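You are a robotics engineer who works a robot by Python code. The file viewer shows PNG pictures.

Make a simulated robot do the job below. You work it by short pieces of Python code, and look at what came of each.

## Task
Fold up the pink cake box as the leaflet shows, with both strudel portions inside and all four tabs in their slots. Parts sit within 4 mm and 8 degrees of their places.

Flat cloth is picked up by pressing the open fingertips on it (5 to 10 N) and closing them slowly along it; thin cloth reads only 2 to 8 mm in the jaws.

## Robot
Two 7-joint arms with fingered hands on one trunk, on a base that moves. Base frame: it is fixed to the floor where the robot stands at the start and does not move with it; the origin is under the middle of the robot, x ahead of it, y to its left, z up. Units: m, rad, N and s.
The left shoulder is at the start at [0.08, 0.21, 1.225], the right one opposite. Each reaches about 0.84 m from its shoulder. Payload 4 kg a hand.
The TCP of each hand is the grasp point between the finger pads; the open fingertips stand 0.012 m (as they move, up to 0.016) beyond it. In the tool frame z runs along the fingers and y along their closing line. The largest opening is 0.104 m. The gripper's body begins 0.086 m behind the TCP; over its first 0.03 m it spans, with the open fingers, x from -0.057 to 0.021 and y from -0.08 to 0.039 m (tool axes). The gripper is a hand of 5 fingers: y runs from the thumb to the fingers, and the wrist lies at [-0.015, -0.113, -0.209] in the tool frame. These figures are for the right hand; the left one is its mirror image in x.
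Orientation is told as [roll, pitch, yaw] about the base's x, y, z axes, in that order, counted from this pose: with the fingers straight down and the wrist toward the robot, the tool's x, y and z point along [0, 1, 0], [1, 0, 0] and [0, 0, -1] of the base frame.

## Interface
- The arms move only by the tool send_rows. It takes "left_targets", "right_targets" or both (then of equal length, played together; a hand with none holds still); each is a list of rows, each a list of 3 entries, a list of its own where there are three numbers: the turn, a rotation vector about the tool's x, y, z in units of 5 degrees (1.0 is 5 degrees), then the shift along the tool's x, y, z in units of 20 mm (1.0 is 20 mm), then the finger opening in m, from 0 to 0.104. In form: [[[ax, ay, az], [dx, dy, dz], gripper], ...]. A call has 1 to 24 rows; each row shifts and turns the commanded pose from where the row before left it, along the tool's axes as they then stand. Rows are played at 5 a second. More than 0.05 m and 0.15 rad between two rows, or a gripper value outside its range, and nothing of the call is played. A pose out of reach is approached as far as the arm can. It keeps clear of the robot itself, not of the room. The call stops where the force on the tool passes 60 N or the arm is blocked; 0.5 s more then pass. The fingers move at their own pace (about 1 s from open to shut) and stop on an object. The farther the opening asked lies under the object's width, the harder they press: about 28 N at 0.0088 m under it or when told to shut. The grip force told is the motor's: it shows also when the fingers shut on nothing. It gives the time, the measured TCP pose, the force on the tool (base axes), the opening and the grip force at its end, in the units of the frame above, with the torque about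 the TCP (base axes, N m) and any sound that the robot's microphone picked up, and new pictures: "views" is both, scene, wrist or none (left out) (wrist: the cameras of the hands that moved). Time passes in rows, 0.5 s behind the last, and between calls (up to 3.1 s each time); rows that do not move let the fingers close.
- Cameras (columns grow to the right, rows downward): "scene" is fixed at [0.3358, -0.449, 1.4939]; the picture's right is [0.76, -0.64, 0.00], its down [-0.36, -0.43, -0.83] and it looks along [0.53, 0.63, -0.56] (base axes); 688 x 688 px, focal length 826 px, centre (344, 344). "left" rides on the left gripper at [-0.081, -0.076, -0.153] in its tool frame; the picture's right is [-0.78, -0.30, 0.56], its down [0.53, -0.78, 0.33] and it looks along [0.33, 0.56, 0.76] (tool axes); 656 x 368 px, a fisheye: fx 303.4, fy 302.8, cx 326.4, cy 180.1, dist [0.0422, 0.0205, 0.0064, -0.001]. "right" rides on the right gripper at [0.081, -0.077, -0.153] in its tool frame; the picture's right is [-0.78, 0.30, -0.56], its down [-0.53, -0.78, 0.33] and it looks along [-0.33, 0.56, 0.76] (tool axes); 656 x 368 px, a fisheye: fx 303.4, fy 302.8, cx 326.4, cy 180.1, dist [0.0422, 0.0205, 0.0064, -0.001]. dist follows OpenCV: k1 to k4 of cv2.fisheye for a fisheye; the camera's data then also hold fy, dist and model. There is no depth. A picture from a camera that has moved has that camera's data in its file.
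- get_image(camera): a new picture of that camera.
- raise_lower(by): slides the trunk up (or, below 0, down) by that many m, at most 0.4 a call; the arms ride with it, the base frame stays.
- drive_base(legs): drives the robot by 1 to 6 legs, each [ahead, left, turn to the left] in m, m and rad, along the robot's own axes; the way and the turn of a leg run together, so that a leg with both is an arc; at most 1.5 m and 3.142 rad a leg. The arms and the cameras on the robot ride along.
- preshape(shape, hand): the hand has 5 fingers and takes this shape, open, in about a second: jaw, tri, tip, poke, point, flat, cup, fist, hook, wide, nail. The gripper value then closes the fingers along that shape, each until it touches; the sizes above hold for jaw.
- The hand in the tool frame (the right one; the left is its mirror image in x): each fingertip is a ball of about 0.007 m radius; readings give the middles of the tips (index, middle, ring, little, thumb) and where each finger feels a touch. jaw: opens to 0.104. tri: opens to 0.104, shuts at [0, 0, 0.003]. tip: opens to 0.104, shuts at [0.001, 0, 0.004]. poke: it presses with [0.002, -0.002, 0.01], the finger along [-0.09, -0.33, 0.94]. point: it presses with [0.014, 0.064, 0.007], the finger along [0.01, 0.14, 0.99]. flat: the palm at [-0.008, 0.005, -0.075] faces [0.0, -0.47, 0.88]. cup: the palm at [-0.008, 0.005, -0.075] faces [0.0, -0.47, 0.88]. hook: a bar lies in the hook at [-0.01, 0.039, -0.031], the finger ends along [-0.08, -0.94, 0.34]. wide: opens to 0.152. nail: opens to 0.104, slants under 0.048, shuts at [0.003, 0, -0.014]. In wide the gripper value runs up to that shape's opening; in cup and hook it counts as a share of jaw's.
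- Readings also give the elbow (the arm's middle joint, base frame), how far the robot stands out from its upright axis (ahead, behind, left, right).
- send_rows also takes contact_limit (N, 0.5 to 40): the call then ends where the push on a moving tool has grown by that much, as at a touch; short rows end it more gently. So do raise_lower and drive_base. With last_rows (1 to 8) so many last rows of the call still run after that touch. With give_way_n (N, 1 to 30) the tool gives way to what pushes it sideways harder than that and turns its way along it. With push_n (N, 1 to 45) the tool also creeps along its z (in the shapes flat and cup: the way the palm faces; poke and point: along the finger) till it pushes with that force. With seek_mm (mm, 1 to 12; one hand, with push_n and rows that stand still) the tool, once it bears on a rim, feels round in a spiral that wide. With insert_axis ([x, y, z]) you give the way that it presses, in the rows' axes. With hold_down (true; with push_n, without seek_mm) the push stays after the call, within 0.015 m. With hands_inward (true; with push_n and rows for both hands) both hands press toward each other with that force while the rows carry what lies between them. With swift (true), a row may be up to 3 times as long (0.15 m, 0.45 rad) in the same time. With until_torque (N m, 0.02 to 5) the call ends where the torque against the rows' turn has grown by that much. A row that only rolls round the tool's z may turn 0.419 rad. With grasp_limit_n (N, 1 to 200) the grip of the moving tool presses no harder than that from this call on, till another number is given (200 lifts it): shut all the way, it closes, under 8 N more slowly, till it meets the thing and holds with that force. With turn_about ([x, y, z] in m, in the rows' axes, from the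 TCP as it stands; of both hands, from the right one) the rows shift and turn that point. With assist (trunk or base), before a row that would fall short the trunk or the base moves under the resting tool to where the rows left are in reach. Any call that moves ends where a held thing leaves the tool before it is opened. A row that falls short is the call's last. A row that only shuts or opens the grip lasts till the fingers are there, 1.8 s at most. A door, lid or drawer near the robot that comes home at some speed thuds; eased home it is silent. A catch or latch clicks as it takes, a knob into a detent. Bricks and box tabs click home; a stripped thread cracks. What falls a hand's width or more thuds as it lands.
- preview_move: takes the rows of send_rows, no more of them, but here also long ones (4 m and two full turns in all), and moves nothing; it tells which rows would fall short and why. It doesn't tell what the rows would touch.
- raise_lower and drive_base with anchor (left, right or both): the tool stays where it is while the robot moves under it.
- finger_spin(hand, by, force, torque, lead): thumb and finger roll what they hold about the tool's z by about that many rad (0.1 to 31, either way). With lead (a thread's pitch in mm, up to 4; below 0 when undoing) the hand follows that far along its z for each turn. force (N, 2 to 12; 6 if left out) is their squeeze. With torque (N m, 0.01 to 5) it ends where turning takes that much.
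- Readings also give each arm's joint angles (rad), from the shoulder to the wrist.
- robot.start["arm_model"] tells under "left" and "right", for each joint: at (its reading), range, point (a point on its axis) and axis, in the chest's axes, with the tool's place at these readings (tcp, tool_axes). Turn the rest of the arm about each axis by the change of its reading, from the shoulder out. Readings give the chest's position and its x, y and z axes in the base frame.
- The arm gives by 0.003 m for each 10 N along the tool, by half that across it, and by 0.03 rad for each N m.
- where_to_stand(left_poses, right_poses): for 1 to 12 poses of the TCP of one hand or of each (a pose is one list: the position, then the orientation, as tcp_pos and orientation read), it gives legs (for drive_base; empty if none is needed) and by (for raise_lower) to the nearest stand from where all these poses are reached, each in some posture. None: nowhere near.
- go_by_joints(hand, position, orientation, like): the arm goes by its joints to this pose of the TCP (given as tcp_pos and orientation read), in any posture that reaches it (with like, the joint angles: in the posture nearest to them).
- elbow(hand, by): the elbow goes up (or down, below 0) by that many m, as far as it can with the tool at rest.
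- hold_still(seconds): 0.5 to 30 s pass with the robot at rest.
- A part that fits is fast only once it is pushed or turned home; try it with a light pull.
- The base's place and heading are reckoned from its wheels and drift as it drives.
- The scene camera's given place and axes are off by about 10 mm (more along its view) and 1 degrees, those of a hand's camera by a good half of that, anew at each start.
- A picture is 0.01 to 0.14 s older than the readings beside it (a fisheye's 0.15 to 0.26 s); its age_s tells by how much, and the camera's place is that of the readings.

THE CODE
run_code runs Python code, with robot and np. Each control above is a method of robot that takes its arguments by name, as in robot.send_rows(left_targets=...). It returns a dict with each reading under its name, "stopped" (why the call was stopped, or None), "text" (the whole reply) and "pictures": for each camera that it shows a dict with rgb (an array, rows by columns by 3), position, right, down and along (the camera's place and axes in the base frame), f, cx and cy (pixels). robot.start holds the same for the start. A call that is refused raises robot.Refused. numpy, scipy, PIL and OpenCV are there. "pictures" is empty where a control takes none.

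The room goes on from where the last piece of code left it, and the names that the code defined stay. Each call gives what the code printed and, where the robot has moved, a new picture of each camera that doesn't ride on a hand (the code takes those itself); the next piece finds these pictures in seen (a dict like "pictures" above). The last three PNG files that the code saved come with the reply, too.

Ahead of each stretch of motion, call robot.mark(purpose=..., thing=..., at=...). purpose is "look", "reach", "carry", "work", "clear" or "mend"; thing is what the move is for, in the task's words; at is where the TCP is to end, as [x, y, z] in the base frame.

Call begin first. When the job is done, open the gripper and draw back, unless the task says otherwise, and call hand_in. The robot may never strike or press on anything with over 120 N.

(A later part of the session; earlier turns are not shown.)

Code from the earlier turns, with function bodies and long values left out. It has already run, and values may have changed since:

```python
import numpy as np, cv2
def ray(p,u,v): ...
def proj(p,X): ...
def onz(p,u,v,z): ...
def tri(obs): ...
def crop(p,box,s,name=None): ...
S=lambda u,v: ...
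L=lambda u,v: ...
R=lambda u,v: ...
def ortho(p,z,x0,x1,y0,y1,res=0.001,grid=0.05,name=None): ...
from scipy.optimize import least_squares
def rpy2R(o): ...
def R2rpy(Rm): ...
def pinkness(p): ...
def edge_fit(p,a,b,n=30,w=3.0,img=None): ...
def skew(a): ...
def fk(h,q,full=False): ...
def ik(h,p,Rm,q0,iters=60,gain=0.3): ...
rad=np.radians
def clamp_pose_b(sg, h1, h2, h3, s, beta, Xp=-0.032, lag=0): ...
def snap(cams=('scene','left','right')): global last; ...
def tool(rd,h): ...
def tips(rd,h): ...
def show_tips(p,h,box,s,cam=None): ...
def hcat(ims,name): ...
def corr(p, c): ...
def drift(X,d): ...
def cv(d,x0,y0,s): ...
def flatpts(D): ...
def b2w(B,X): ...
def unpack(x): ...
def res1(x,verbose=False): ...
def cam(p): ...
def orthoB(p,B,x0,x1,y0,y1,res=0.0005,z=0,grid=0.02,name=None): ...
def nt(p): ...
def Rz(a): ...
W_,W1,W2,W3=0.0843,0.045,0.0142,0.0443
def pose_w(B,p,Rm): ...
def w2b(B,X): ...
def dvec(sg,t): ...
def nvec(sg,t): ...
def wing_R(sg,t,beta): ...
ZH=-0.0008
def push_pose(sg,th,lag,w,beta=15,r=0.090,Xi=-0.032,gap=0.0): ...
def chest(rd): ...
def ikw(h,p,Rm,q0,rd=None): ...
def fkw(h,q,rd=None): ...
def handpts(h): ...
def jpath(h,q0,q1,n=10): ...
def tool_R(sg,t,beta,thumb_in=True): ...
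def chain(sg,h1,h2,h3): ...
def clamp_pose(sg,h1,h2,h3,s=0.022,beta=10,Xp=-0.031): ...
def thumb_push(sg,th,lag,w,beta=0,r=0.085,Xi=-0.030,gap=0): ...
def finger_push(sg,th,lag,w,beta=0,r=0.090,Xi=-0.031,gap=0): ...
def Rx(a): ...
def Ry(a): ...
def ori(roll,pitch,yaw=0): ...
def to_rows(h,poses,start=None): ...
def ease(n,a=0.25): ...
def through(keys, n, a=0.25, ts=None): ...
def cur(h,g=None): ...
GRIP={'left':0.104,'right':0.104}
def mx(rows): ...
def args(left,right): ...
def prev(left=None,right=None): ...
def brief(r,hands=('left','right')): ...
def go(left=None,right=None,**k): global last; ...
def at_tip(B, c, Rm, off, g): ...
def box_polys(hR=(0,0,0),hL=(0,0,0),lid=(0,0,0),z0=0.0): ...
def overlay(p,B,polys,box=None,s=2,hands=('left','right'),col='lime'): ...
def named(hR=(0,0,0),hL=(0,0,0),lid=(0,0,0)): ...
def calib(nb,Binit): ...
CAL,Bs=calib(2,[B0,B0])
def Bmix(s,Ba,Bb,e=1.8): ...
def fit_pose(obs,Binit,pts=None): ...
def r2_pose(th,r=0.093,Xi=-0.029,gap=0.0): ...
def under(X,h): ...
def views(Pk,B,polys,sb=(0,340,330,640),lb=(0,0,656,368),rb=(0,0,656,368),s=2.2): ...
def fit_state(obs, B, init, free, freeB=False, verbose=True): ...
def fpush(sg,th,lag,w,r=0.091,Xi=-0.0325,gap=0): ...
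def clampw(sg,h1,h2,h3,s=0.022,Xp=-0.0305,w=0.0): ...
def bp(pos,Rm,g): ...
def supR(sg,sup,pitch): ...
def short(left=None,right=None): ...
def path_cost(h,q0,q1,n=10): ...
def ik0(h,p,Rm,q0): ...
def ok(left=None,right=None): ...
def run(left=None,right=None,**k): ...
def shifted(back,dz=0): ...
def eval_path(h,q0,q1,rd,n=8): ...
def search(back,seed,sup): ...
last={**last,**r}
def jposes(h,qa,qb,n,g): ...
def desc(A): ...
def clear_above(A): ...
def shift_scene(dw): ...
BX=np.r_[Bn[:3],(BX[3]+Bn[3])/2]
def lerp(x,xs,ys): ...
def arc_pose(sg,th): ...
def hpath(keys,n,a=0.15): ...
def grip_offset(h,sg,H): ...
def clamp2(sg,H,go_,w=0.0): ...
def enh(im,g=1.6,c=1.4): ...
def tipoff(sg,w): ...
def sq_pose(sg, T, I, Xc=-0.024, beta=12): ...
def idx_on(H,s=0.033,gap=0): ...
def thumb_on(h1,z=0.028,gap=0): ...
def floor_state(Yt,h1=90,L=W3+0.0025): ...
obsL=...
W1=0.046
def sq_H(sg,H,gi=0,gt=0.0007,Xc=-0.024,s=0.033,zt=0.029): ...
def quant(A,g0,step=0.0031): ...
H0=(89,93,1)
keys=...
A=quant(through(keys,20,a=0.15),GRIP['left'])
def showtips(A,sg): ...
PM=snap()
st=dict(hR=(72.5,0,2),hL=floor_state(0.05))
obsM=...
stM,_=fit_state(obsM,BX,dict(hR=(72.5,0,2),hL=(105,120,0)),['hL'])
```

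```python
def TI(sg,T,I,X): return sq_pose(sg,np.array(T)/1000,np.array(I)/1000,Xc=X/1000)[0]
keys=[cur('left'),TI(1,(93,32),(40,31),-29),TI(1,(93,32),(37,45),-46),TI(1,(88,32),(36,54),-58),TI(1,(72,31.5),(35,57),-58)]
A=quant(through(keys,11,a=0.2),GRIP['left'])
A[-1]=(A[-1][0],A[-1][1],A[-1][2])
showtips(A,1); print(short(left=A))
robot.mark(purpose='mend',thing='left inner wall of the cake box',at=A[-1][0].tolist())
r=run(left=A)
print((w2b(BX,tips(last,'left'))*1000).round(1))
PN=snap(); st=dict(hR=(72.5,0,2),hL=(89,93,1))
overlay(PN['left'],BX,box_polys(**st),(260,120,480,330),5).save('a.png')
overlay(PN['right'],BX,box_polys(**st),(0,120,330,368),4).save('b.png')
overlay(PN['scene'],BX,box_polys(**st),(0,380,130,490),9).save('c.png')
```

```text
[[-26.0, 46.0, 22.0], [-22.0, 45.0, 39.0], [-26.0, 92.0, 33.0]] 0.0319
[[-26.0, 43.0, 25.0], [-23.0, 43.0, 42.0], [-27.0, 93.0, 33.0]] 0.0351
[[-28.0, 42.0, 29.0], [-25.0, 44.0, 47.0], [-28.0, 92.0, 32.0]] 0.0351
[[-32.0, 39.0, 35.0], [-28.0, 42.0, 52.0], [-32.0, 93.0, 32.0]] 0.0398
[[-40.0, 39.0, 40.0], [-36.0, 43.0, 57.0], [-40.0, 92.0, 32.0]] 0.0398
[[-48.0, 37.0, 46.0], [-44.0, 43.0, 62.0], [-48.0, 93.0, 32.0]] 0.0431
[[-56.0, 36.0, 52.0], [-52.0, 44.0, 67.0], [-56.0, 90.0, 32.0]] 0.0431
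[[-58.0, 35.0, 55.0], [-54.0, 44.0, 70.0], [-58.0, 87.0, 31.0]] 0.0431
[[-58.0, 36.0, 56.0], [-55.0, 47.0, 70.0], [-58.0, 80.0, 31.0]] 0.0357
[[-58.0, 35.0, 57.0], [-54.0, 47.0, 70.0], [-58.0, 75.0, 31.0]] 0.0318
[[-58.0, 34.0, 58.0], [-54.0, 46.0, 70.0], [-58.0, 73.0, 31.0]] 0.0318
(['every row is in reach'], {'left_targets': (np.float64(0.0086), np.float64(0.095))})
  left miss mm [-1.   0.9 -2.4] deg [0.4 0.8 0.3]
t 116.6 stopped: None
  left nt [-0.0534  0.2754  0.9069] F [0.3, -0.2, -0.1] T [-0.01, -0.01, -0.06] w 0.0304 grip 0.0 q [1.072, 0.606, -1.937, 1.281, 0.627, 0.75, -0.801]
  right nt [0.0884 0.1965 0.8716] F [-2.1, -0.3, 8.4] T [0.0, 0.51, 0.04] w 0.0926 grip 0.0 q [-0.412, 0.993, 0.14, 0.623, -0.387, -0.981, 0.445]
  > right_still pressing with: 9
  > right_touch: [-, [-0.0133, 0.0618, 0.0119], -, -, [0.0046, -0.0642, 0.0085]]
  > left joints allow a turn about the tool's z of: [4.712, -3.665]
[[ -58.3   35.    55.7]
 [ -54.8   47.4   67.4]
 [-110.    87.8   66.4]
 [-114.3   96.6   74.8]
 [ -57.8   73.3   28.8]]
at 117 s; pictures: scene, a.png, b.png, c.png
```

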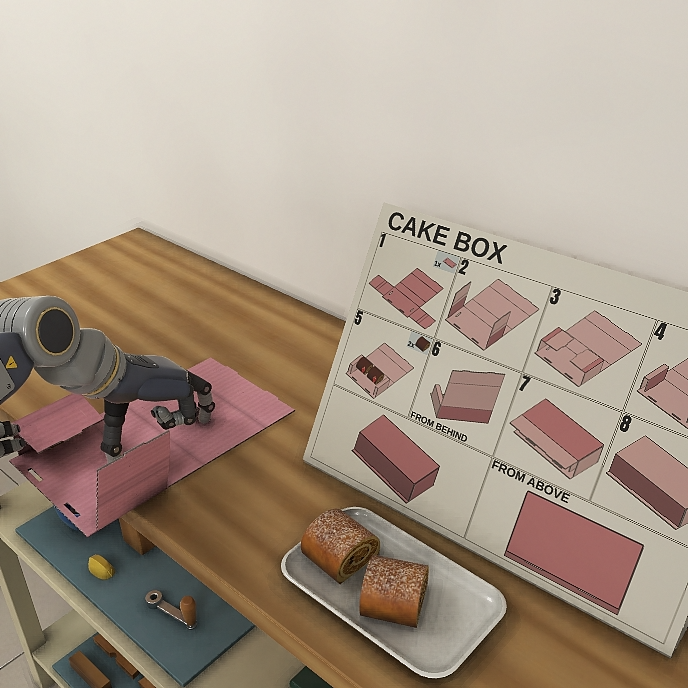

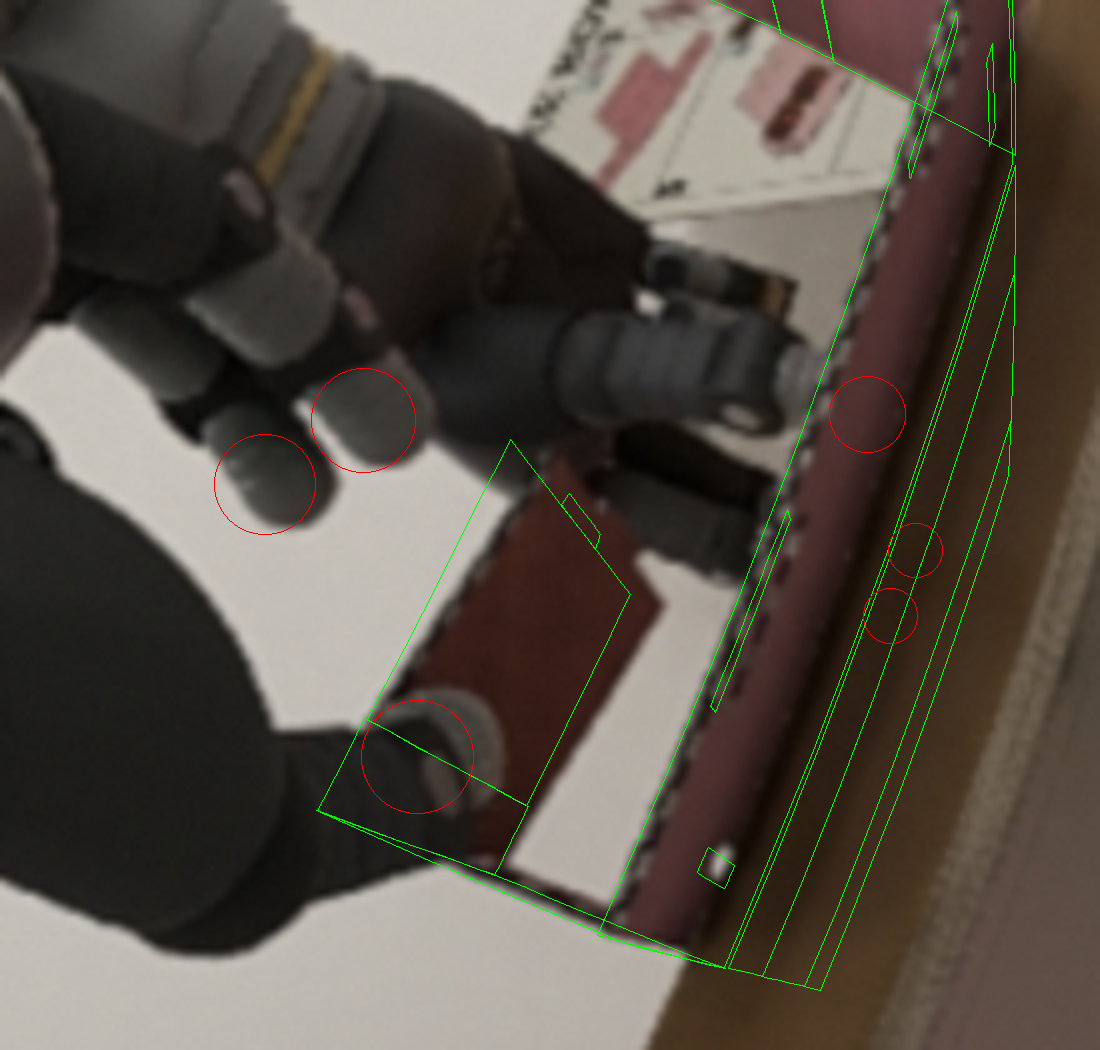

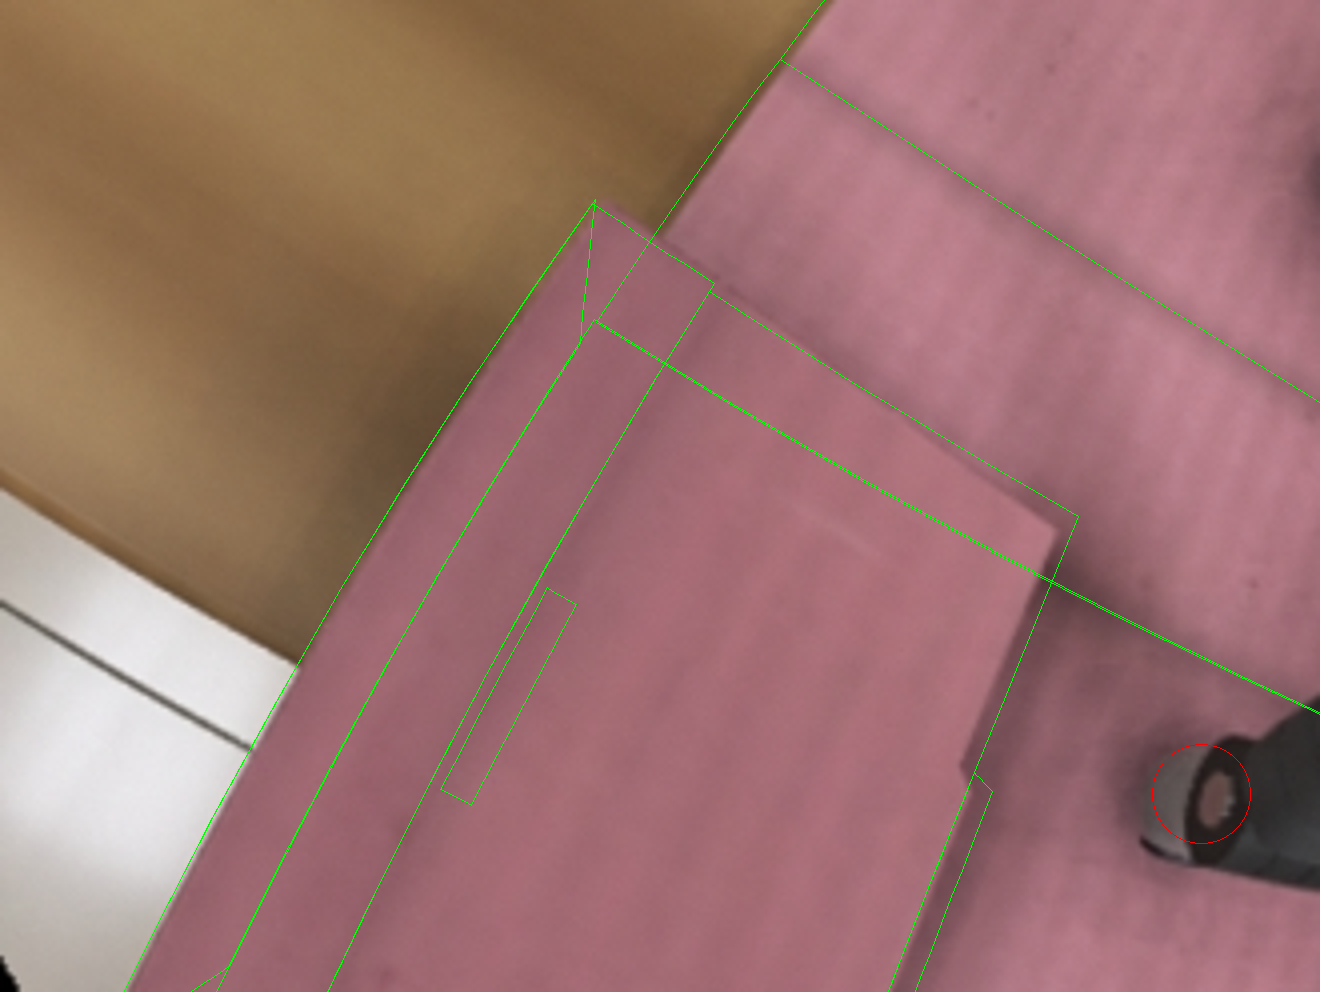

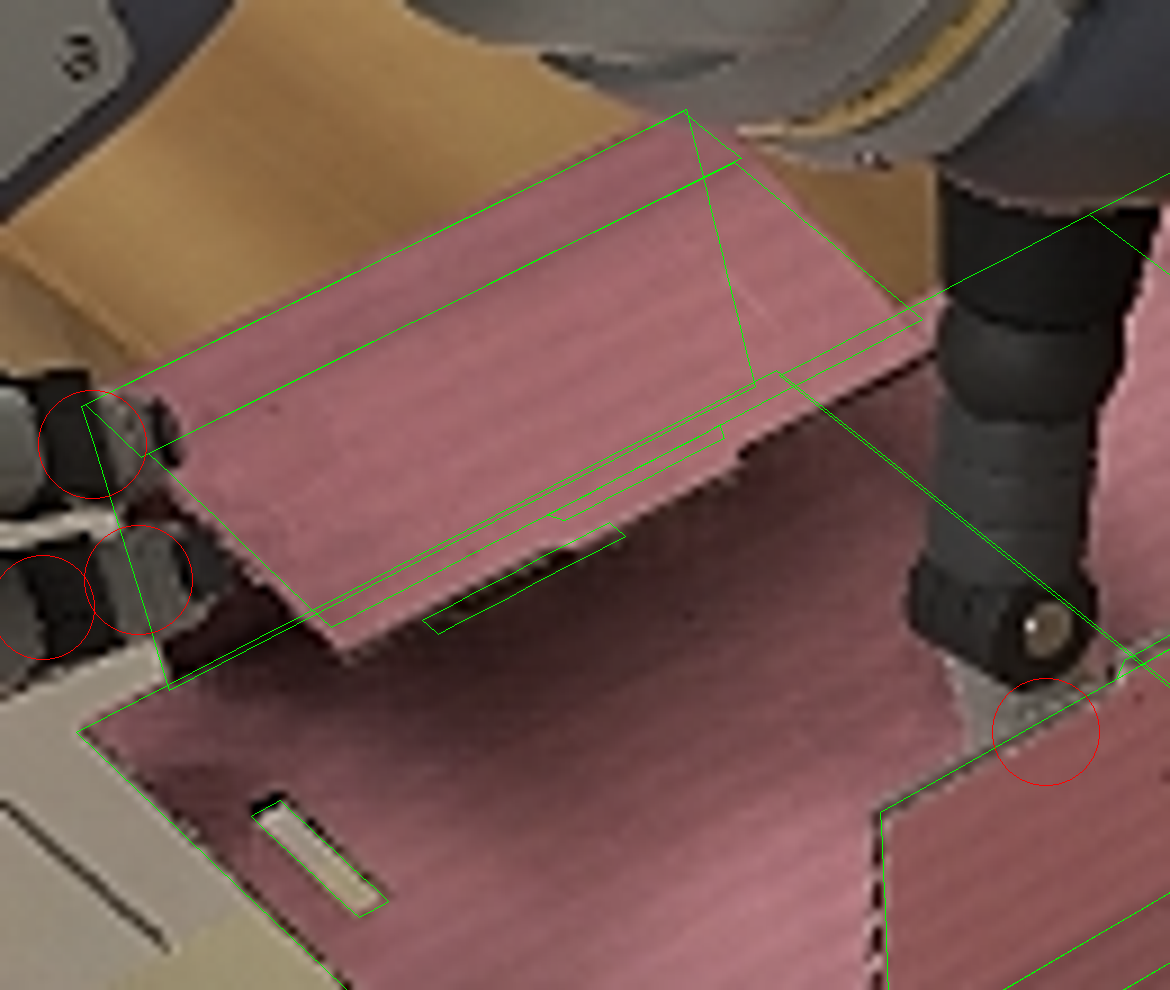

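```python
r=robot.get_image(camera='left'); print(r.keys()); 
print(np.array(r['left_tcp_pos'])-A[-1][0] if 'left_tcp_pos' in r else r['text'])
print(np.array(last['left_tcp_pos'])-A[-1][0], last['chest position'])
print(robot.preview_move(left_targets=[[[0,0,0],[0,0,0],GRIP['left']]])['text'])
```

```text
dict_keys(['stopped', 'text', 'taken', 'pictures'])
taken
[-0.0009588   0.00094438 -0.00244152] [-0.04, 0.2002, 1.2263]
every row is in reach
left fingertips at the last pose, as now bent (base frame): [[0.514, 0.321, 0.916], [0.516, 0.333, 0.928], [0.458, 0.369, 0.927], [0.453, 0.378, 0.935], [0.511, 0.36, 0.888]]
at 119 s; pictures: scene
```

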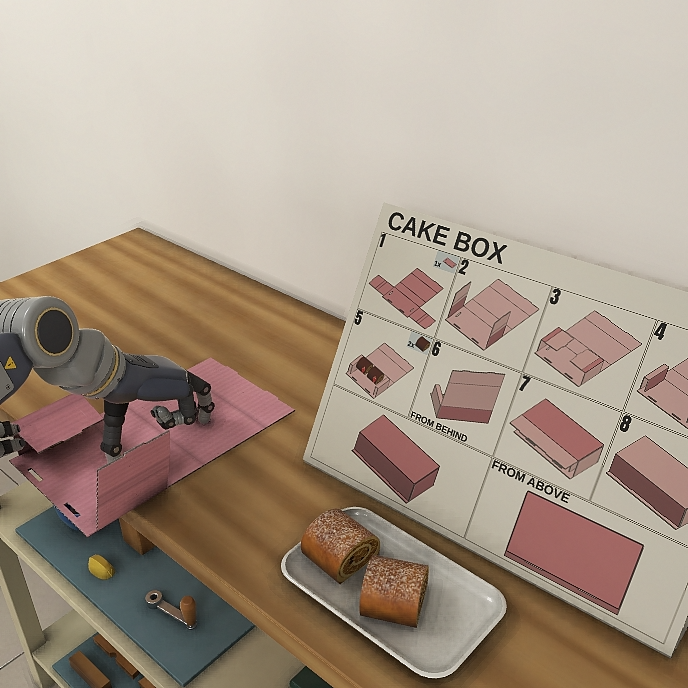

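```python
import re,ast
def cmd_pose(h):
    t=robot.preview_move(**{h+'_targets':[[[0,0,0],[0,0,0],GRIP[h]]]})['text']
    P_=np.array(ast.literal_eval(t[t.index('[['):t.index(']]')+2])); p,Rm=tool(last,h); d=(P_-tips(last,h))
    return p+d.mean(0),Rm,d
print((cmd_pose('left')[2]*1000).round(1))
def mandrel(C,alpha,h1=None,rt=0.0088):
    # thumb centre C (outward Y,z); the wall and the inner panel are both tangent to it
    C=np.array(C); p1=np.array([W_,ZH]); v=C-p1
    a1=np.arctan2(v[1],v[0])-np.arcsin(rt/np.linalg.norm(v)); p2=p1+W1*np.array([np.cos(a1),np.sin(a1)])
    al=rad(alpha); n=np.array([-np.sin(al),np.cos(al)]); u=np.array([np.cos(al),np.sin(al)]); q=C+rt*n
    b=(q-p2)@u; c=(q-p2)@(q-p2)-W2**2; disc=b*b-c
    if disc<0: return None
    p3=q+(-b-np.sqrt(disc))*u; a2=np.arctan2(*(p3-p2)[::-1])%(2*np.pi)
    return np.degrees(a1),np.degrees(a2-a1),180+alpha-np.degrees(a2)
for C in [(0.076,0.034),(0.078,0.034),(0.078,0.036),(0.078,0.032),(0.080,0.034)]:
    print(C)
    for al in (10,25,40,50,55,60,64,67):
        H=mandrel(C,al)
        if H: print('  ',al,np.round(H),'I',(idx_on(H)*1000).round(1),'tab z',round((chain(1,*H)[3][2]-0.0025*np.sin(rad(al)))*1000,1))
```

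```text
[[ 1.1  0.4 -1.1]
 [ 0.8 -0.2 -0.8]
 [ 1.5  0.5 -0.8]
 [ 1.5  1.2 -1.3]
 [ 1.2  1.2 -2.3]]
(0.076, 0.034)
   10 [ 89. 104.  -3.] I [37.3 44. ] tab z 33.9
   25 [ 89. 106.  10.] I [38.  34.6] tab z 21.7
   40 [ 89. 106.  25.] I [41.  26.3] tab z 11.4
   50 [ 89. 104.  37.] I [44.  21.6] tab z 6.1
   55 [ 89. 103.  43.] I [45.7 19.7] tab z 4.0
   60 [ 89. 100.  51.] I [47.7 18.2] tab z 2.3
   64 [89. 98. 57.] I [49.4 17.3] tab z 1.5
   67 [89. 95. 63.] I [50.7 16.9] tab z 1.2
(0.078, 0.034)
   10 [ 86. 106.  -2.] I [39.9 44.1] tab z 34.1
   25 [ 86. 108.  11.] I [40.6 34.9] tab z 22.0
   40 [ 86. 107.  27.] I [43.5 26.7] tab z 11.9
   50 [ 86. 105.  40.] I [46.5 22.3] tab z 6.7
   55 [ 86. 102.  47.] I [48.3 20.5] tab z 4.7
   60 [86. 99. 55.] I [50.2 19.1] tab z 3.3
   64 [86. 96. 62.] I [52.  18.5] tab z 2.6
   67 [86. 91. 70.] I [53.4 18.5] tab z 2.7
(0.078, 0.036)
   10 [86. 98.  6.] I [39.4 46.1] tab z 36.0
   25 [ 86. 100.  19.] I [40.1 36.7] tab z 23.8
   40 [ 86. 100.  34.] I [43.  28.3] tab z 13.5
   50 [86. 98. 46.] I [46.1 23.8] tab z 8.2
   55 [86. 96. 53.] I [47.9 22. ] tab z 6.2
   60 [86. 93. 61.] I [50.  20.7] tab z 4.8
   64 [86. 88. 70.] I [51.8 20.2] tab z 4.4
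   67 [86. 82. 79.] I [53.5 20.7] tab z 5.0
(0.078, 0.032)
   10 [ 86. 114. -10.] I [40.6 42.3] tab z 32.2
   25 [ 86. 115.   5.] I [41.3 33.2] tab z 20.3
   40 [ 86. 113.  21.] I [44.1 25.2] tab z 10.4
   50 [ 86. 110.  34.] I [47.  20.9] tab z 5.3
   55 [ 86. 108.  41.] I [48.7 19.1] tab z 3.4
   60 [ 86. 105.  49.] I [50.6 17.8] tab z 1.9
   64 [ 86. 101.  57.] I [52.3 17.1] tab z 1.3
   67 [86. 98. 64.] I [53.6 17. ] tab z 1.2
(0.08, 0.034)
   10 [ 83. 108.  -0.] I [42.5 44.2] tab z 34.2
   25 [ 83. 109.  14.] I [43.2 35.1] tab z 22.2
   40 [ 83. 107.  30.] I [46.  27.1] tab z 12.3
   50 [ 83. 104.  43.] I [49.  22.9] tab z 7.3
   55 [ 83. 101.  51.] I [50.8 21.3] tab z 5.5
   60 [83. 97. 60.] I [52.8 20.2] tab z 4.3
   64 [83. 92. 70.] I [54.7 20. ] tab z 4.2
   67 [83. 83. 82.] I [56.5 21.1] tab z 5.4
at 121 s; pictures: scene
```

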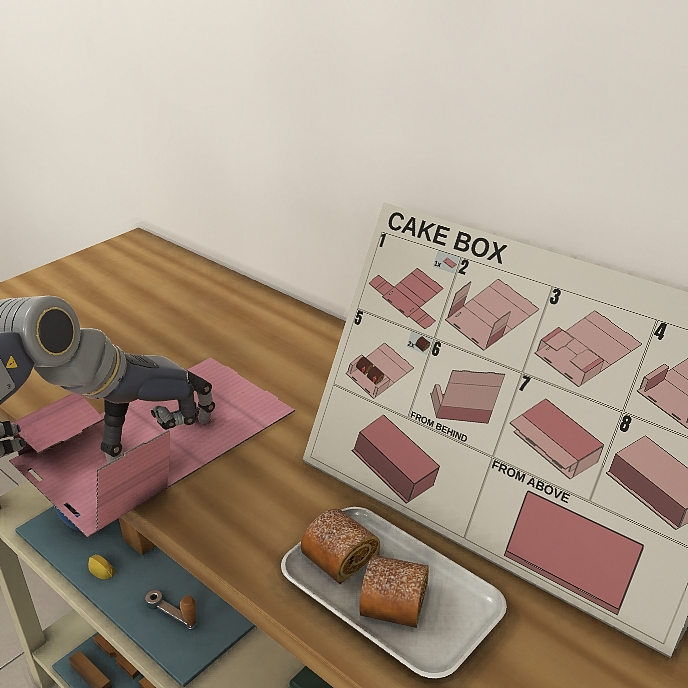

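```python
def cmd_pose(h):
    t=robot.preview_move(**{h+'_targets':[[[0,0,0],[0,0,0],GRIP[h]]]})['text']
    P_=np.array(ast.literal_eval(t[t.index('[['):t.index(']]')+2])); p,Rm=tool(last,h); d=(P_-tips(last,h))
    return p+d[[0,1,4]].mean(0),Rm
CMD={}
def cstart(h):
    k=(h,last['clock'])
    if k not in CMD: CMD[k]=cmd_pose(h)
    return CMD[k]
def args(left,right):
    kw={}
    if left is not None: kw['left_targets']=to_rows('left',left,cstart('left'))
    if right is not None: kw['right_targets']=to_rows('right',right,cstart('right'))
    return kw
def cur(h,g=None):
    p,Rm=cstart(h); return (p,Rm,GRIP[h] if g is None else g)
def TIg(sg,T,I,Xt,gam=0,beta=12):
    T=np.array([sg*T[0],T[1]])/1000;I=np.array([sg*I[0],I[1]])/1000
    RR=lambda t: tool_R(sg,t,beta)@Rx(rad(gam))
    def res(x):
        i,m,t=tipoff(sg,x[1]); return (RR(x[0])@(i-t))[1:]-(I-T)
    s=least_squares(res,[rad(250),0.04]); t_,w=s.x; Rm=RR(t_); i,m,t=tipoff(sg,w)
    return (*pose_w(BX,np.array([Xt/1000,*T])-Rm@t,Rm),float(w))
keys=[cur('left'),TIg(1,(72.5,31),(35,53),-49,7),TIg(1,(74.5,33),(36.5,47),-38,15),TIg(1,(76,35),(38.5,36.5),-37,15),TIg(1,(76,35),(42,27.5),-37,15)]
A=quant(through(keys,14,a=0.2),GRIP['left'])
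showtips(A,1); print(short(left=A))
```

```text
[[-55.0, 35.0, 54.0], [-51.0, 47.0, 66.0], [-56.0, 74.0, 28.0]] 0.0318
[[-49.0, 34.0, 54.0], [-45.0, 46.0, 67.0], [-52.0, 74.0, 29.0]] 0.0318
[[-41.0, 35.0, 52.0], [-38.0, 46.0, 65.0], [-47.0, 73.0, 31.0]] 0.0286
[[-34.0, 35.0, 51.0], [-31.0, 46.0, 64.0], [-42.0, 74.0, 32.0]] 0.0286
[[-29.0, 36.0, 49.0], [-25.0, 46.0, 63.0], [-39.0, 75.0, 32.0]] 0.0286
[[-27.0, 36.0, 47.0], [-23.0, 45.0, 61.0], [-38.0, 76.0, 33.0]] 0.0286
[[-27.0, 36.0, 44.0], [-23.0, 44.0, 59.0], [-38.0, 76.0, 33.0]] 0.0286
[[-27.0, 37.0, 41.0], [-23.0, 45.0, 57.0], [-37.0, 76.0, 34.0]] 0.0249
[[-27.0, 38.0, 38.0], [-23.0, 44.0, 55.0], [-37.0, 76.0, 35.0]] 0.0249
[[-27.0, 38.0, 36.0], [-23.0, 43.0, 52.0], [-37.0, 77.0, 35.0]] 0.0249
[[-27.0, 39.0, 33.0], [-23.0, 42.0, 50.0], [-37.0, 77.0, 35.0]] 0.0249
[[-28.0, 41.0, 30.0], [-24.0, 43.0, 47.0], [-37.0, 76.0, 35.0]] 0.0214
[[-28.0, 41.0, 28.0], [-24.0, 43.0, 46.0], [-37.0, 76.0, 35.0]] 0.0214
[[-28.0, 42.0, 28.0], [-24.0, 43.0, 45.0], [-37.0, 76.0, 35.0]] 0.0214
(['every row is in reach'], {'left_targets': (np.float64(0.0062), np.float64(0.072))})
at 124 s; pictures: scene
```

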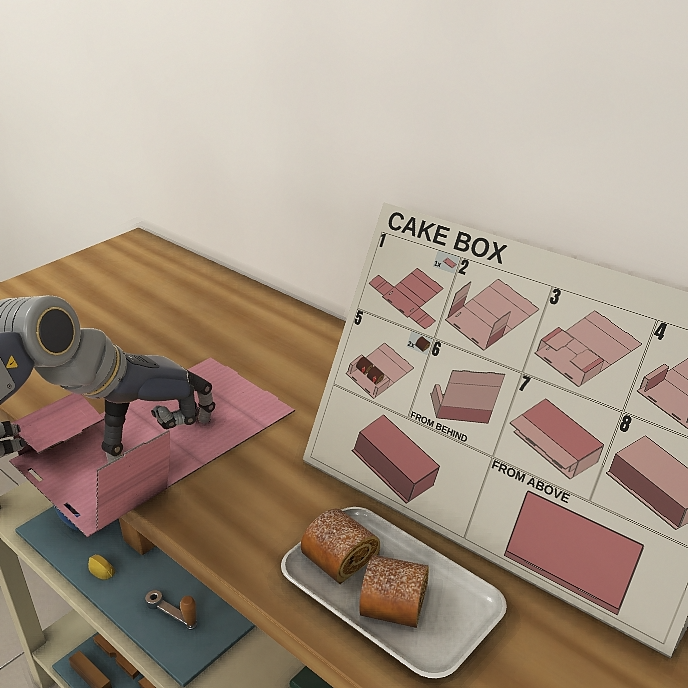

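```python
robot.mark(purpose='work',thing='left inner wall of the cake box',at=A[-1][0].tolist())
r=run(left=A,grasp_limit_n=10)
print((w2b(BX,tips(last,'left'))*1000).round(1))
PO=snap(); st=dict(hR=(72.5,0,2),hL=mandrel((0.076,0.035),39))
overlay(PO['left'],BX,box_polys(**st),(260,120,480,330),5).save('a.png')
overlay(PO['right'],BX,box_polys(**st),(0,120,330,368),4).save('b.png')
overlay(PO['scene'],BX,box_polys(**st),(0,380,130,490),9).save('c.png')
```

```text
left miss mm [ 0.6 -0.6  0.2] deg [ 0.1 -0.2 -0.1]
t 128.1 stopped: None
  left nt [-0.0262  0.2743  0.8977] F [-0.2, 0.1, -0.5] T [-0.08, -0.02, -0.01] w 0.0172 grip 0.0 q [0.942, 0.192, -1.354, 1.548, 0.361, -0.175, -1.583]
  right nt [0.089  0.1962 0.8717] F [-0.8, -0.2, 9.0] T [0.0, 0.57, -0.01] w 0.0925 grip 0.0 q [-0.412, 0.995, 0.14, 0.625, -0.387, -0.984, 0.445]
  > left_touch: [[-0.0132, 0.0126, 0.0057], -, -, -, [0.0014, -0.0192, -0.0034]]
  > right_still pressing with: 9
  > right_touch: [-, -, -, -, [0.0036, -0.064, 0.0079]]
  > left joints allow a turn about the tool's z of: [1.745, -3.665]
[[-28.8  43.3  26.9]
 [-24.5  43.2  45.7]
 [-84.6  52.6  71.6]
 [-89.3  53.5  84.6]
 [-36.   72.4  32.2]]
at 129 s; pictures: scene, a.png, b.png, c.png
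```

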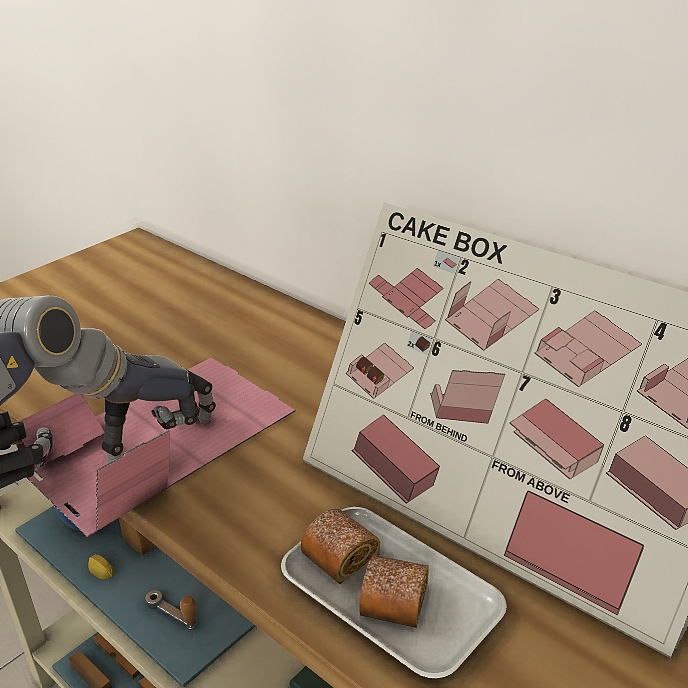

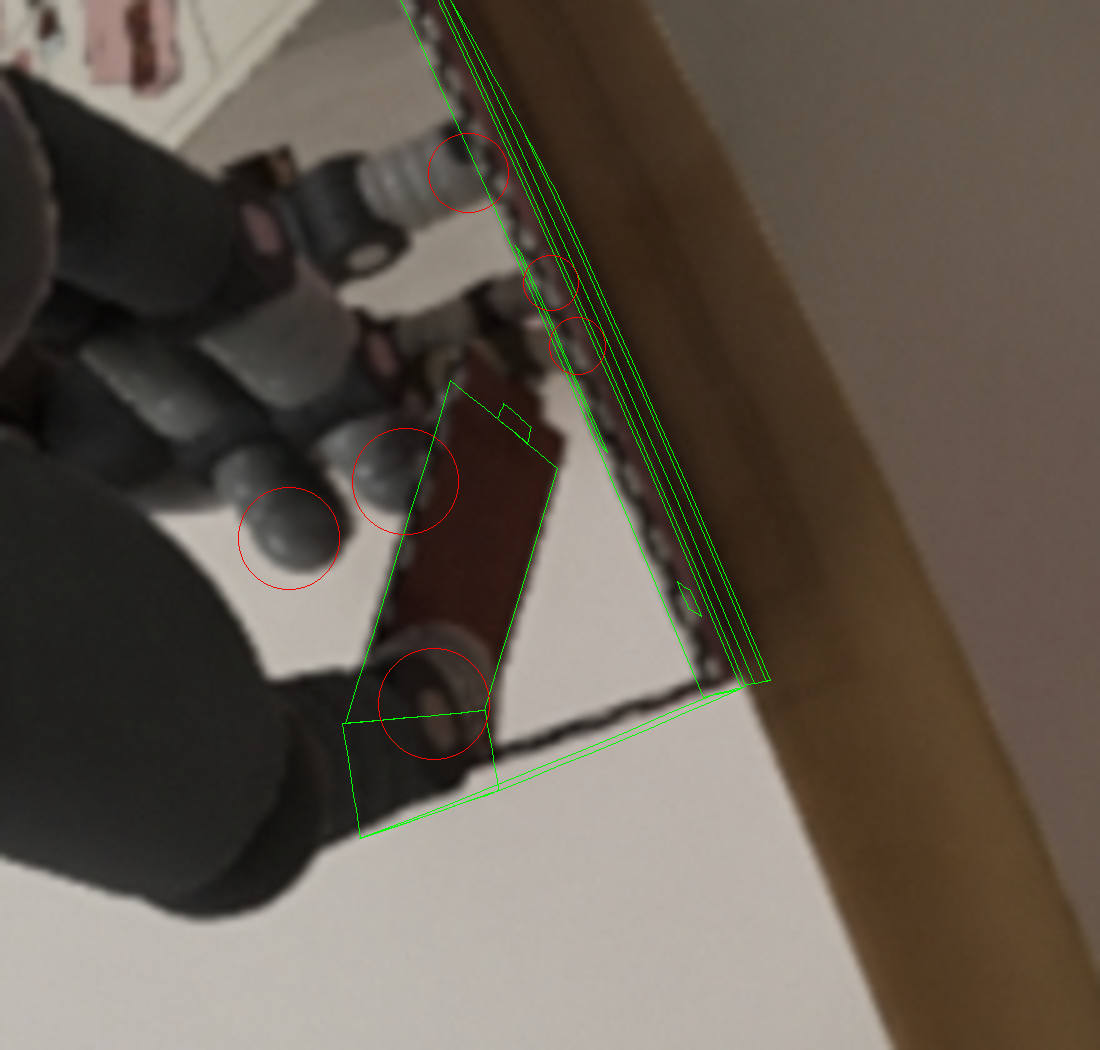

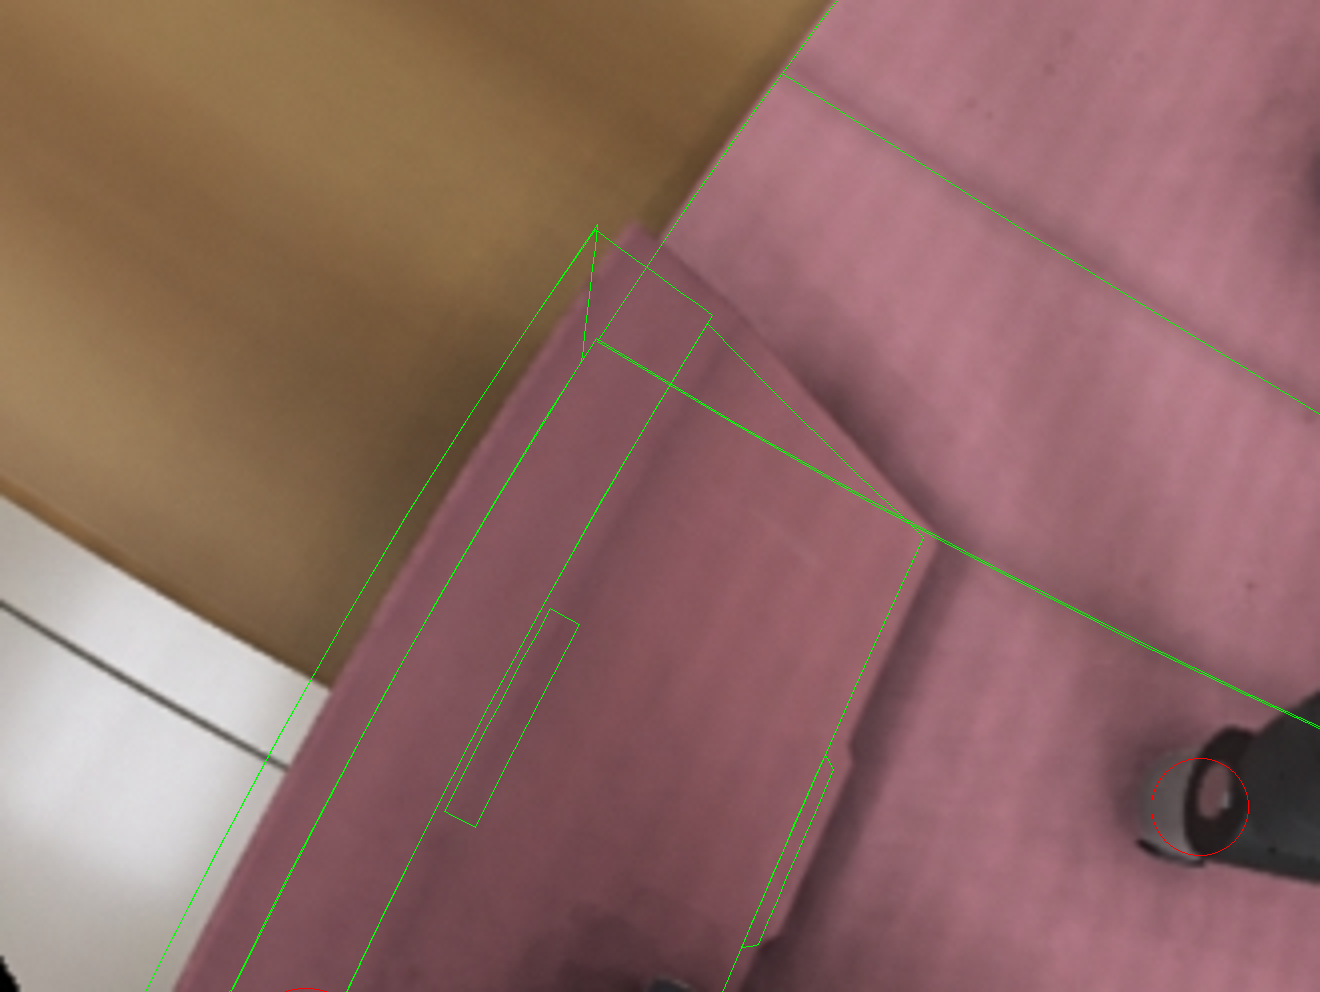

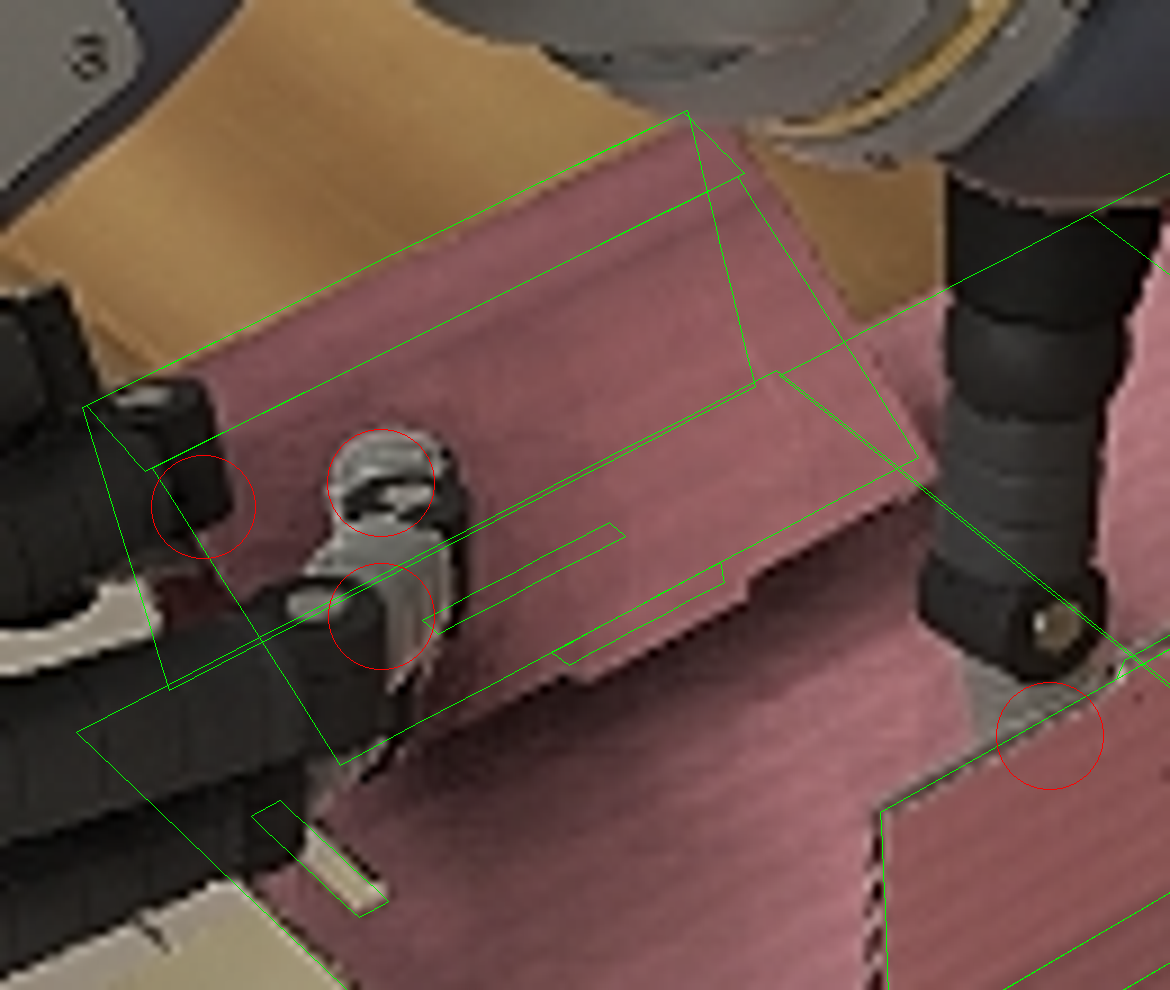

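```python
obsO=[(PO['scene'],cv(dict(w3bL=(941,478),tabL=(668,642)),0,380,9)),
      (PO['right'],cv(dict(w1bL=(636,226),w3bL=(938,532)),0,120,4)),
      (PO['left'],cv(dict(w3fL=(462,352),w3bL=(566,438),w0fL=(706,684)),260,120,5))]
obsN=[(PN['scene'],cv(dict(w3fL=(344,654),tabL=(657,512)),0,380,9)),
      (PN['right'],cv(dict(w1bL=(600,196),w3bL=(1057,531)),0,120,4)),
      (PN['left'],cv(dict(w3fL=(552,458),w3bL=(664,604),w0fL=(612,918)),260,120,5))]
def fitdims():
    global W1,W3,W2
    sets=[obsL,obsM,obsN]
    def res(x):
        global W1,W3
        W1,W3=x[:2]/1000; r=[]; j=8
        for i,obs in enumerate(sets):
            pts=named(hR=(72.5,0,2),hL=(x[2+2*i],x[3+2*i],1.0))
            for p,o in obs:
                dc=x[j:j+6]/1000; j+=6
                c=corr(p,CAL[p['cam']]+dc); r.append((proj(c,b2w(BX,[pts[k] for k in o]))-np.array(list(o.values()))).ravel()/0.7)
                r.append(dc/(np.array([.0007]*3+[.003]*3) if p['cam']!='scene' else 1e-4))
        return np.concatenate(r)
    s=least_squares(res,np.r_[46,44.3,89,93,103,121,90,98,np.zeros(54)]); res(s.x); print(s.x[:8].round(1),s.fun.std())
fitdims()
stO,_=fit_state(obsO,BX,dict(hR=(72.5,0,2),hL=(94,105,18)),['hL'])
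enh(crop(PO['right'],(100,150,260,290),7),1.3,1.8).save('a.png')
overlay(PO['right'],BX,box_polys(**stO),(100,150,260,290),7).save('b.png')
enh(crop(PO['left'],(300,160,420,300),8),2.0).save('c.png')
```

```text
[ 46.2  43.7  88.7  91.9 103.7 121.7  88.1 101.3] 1.0399212119466816
{'hL': [93.1, 113.2, 12.3]} sd [ 0.7  9.9 12.4] rms 0.8 B [0.0055 0.2156 0.8614] -2.08
at 129 s; pictures: a.png, b.png, c.png
```

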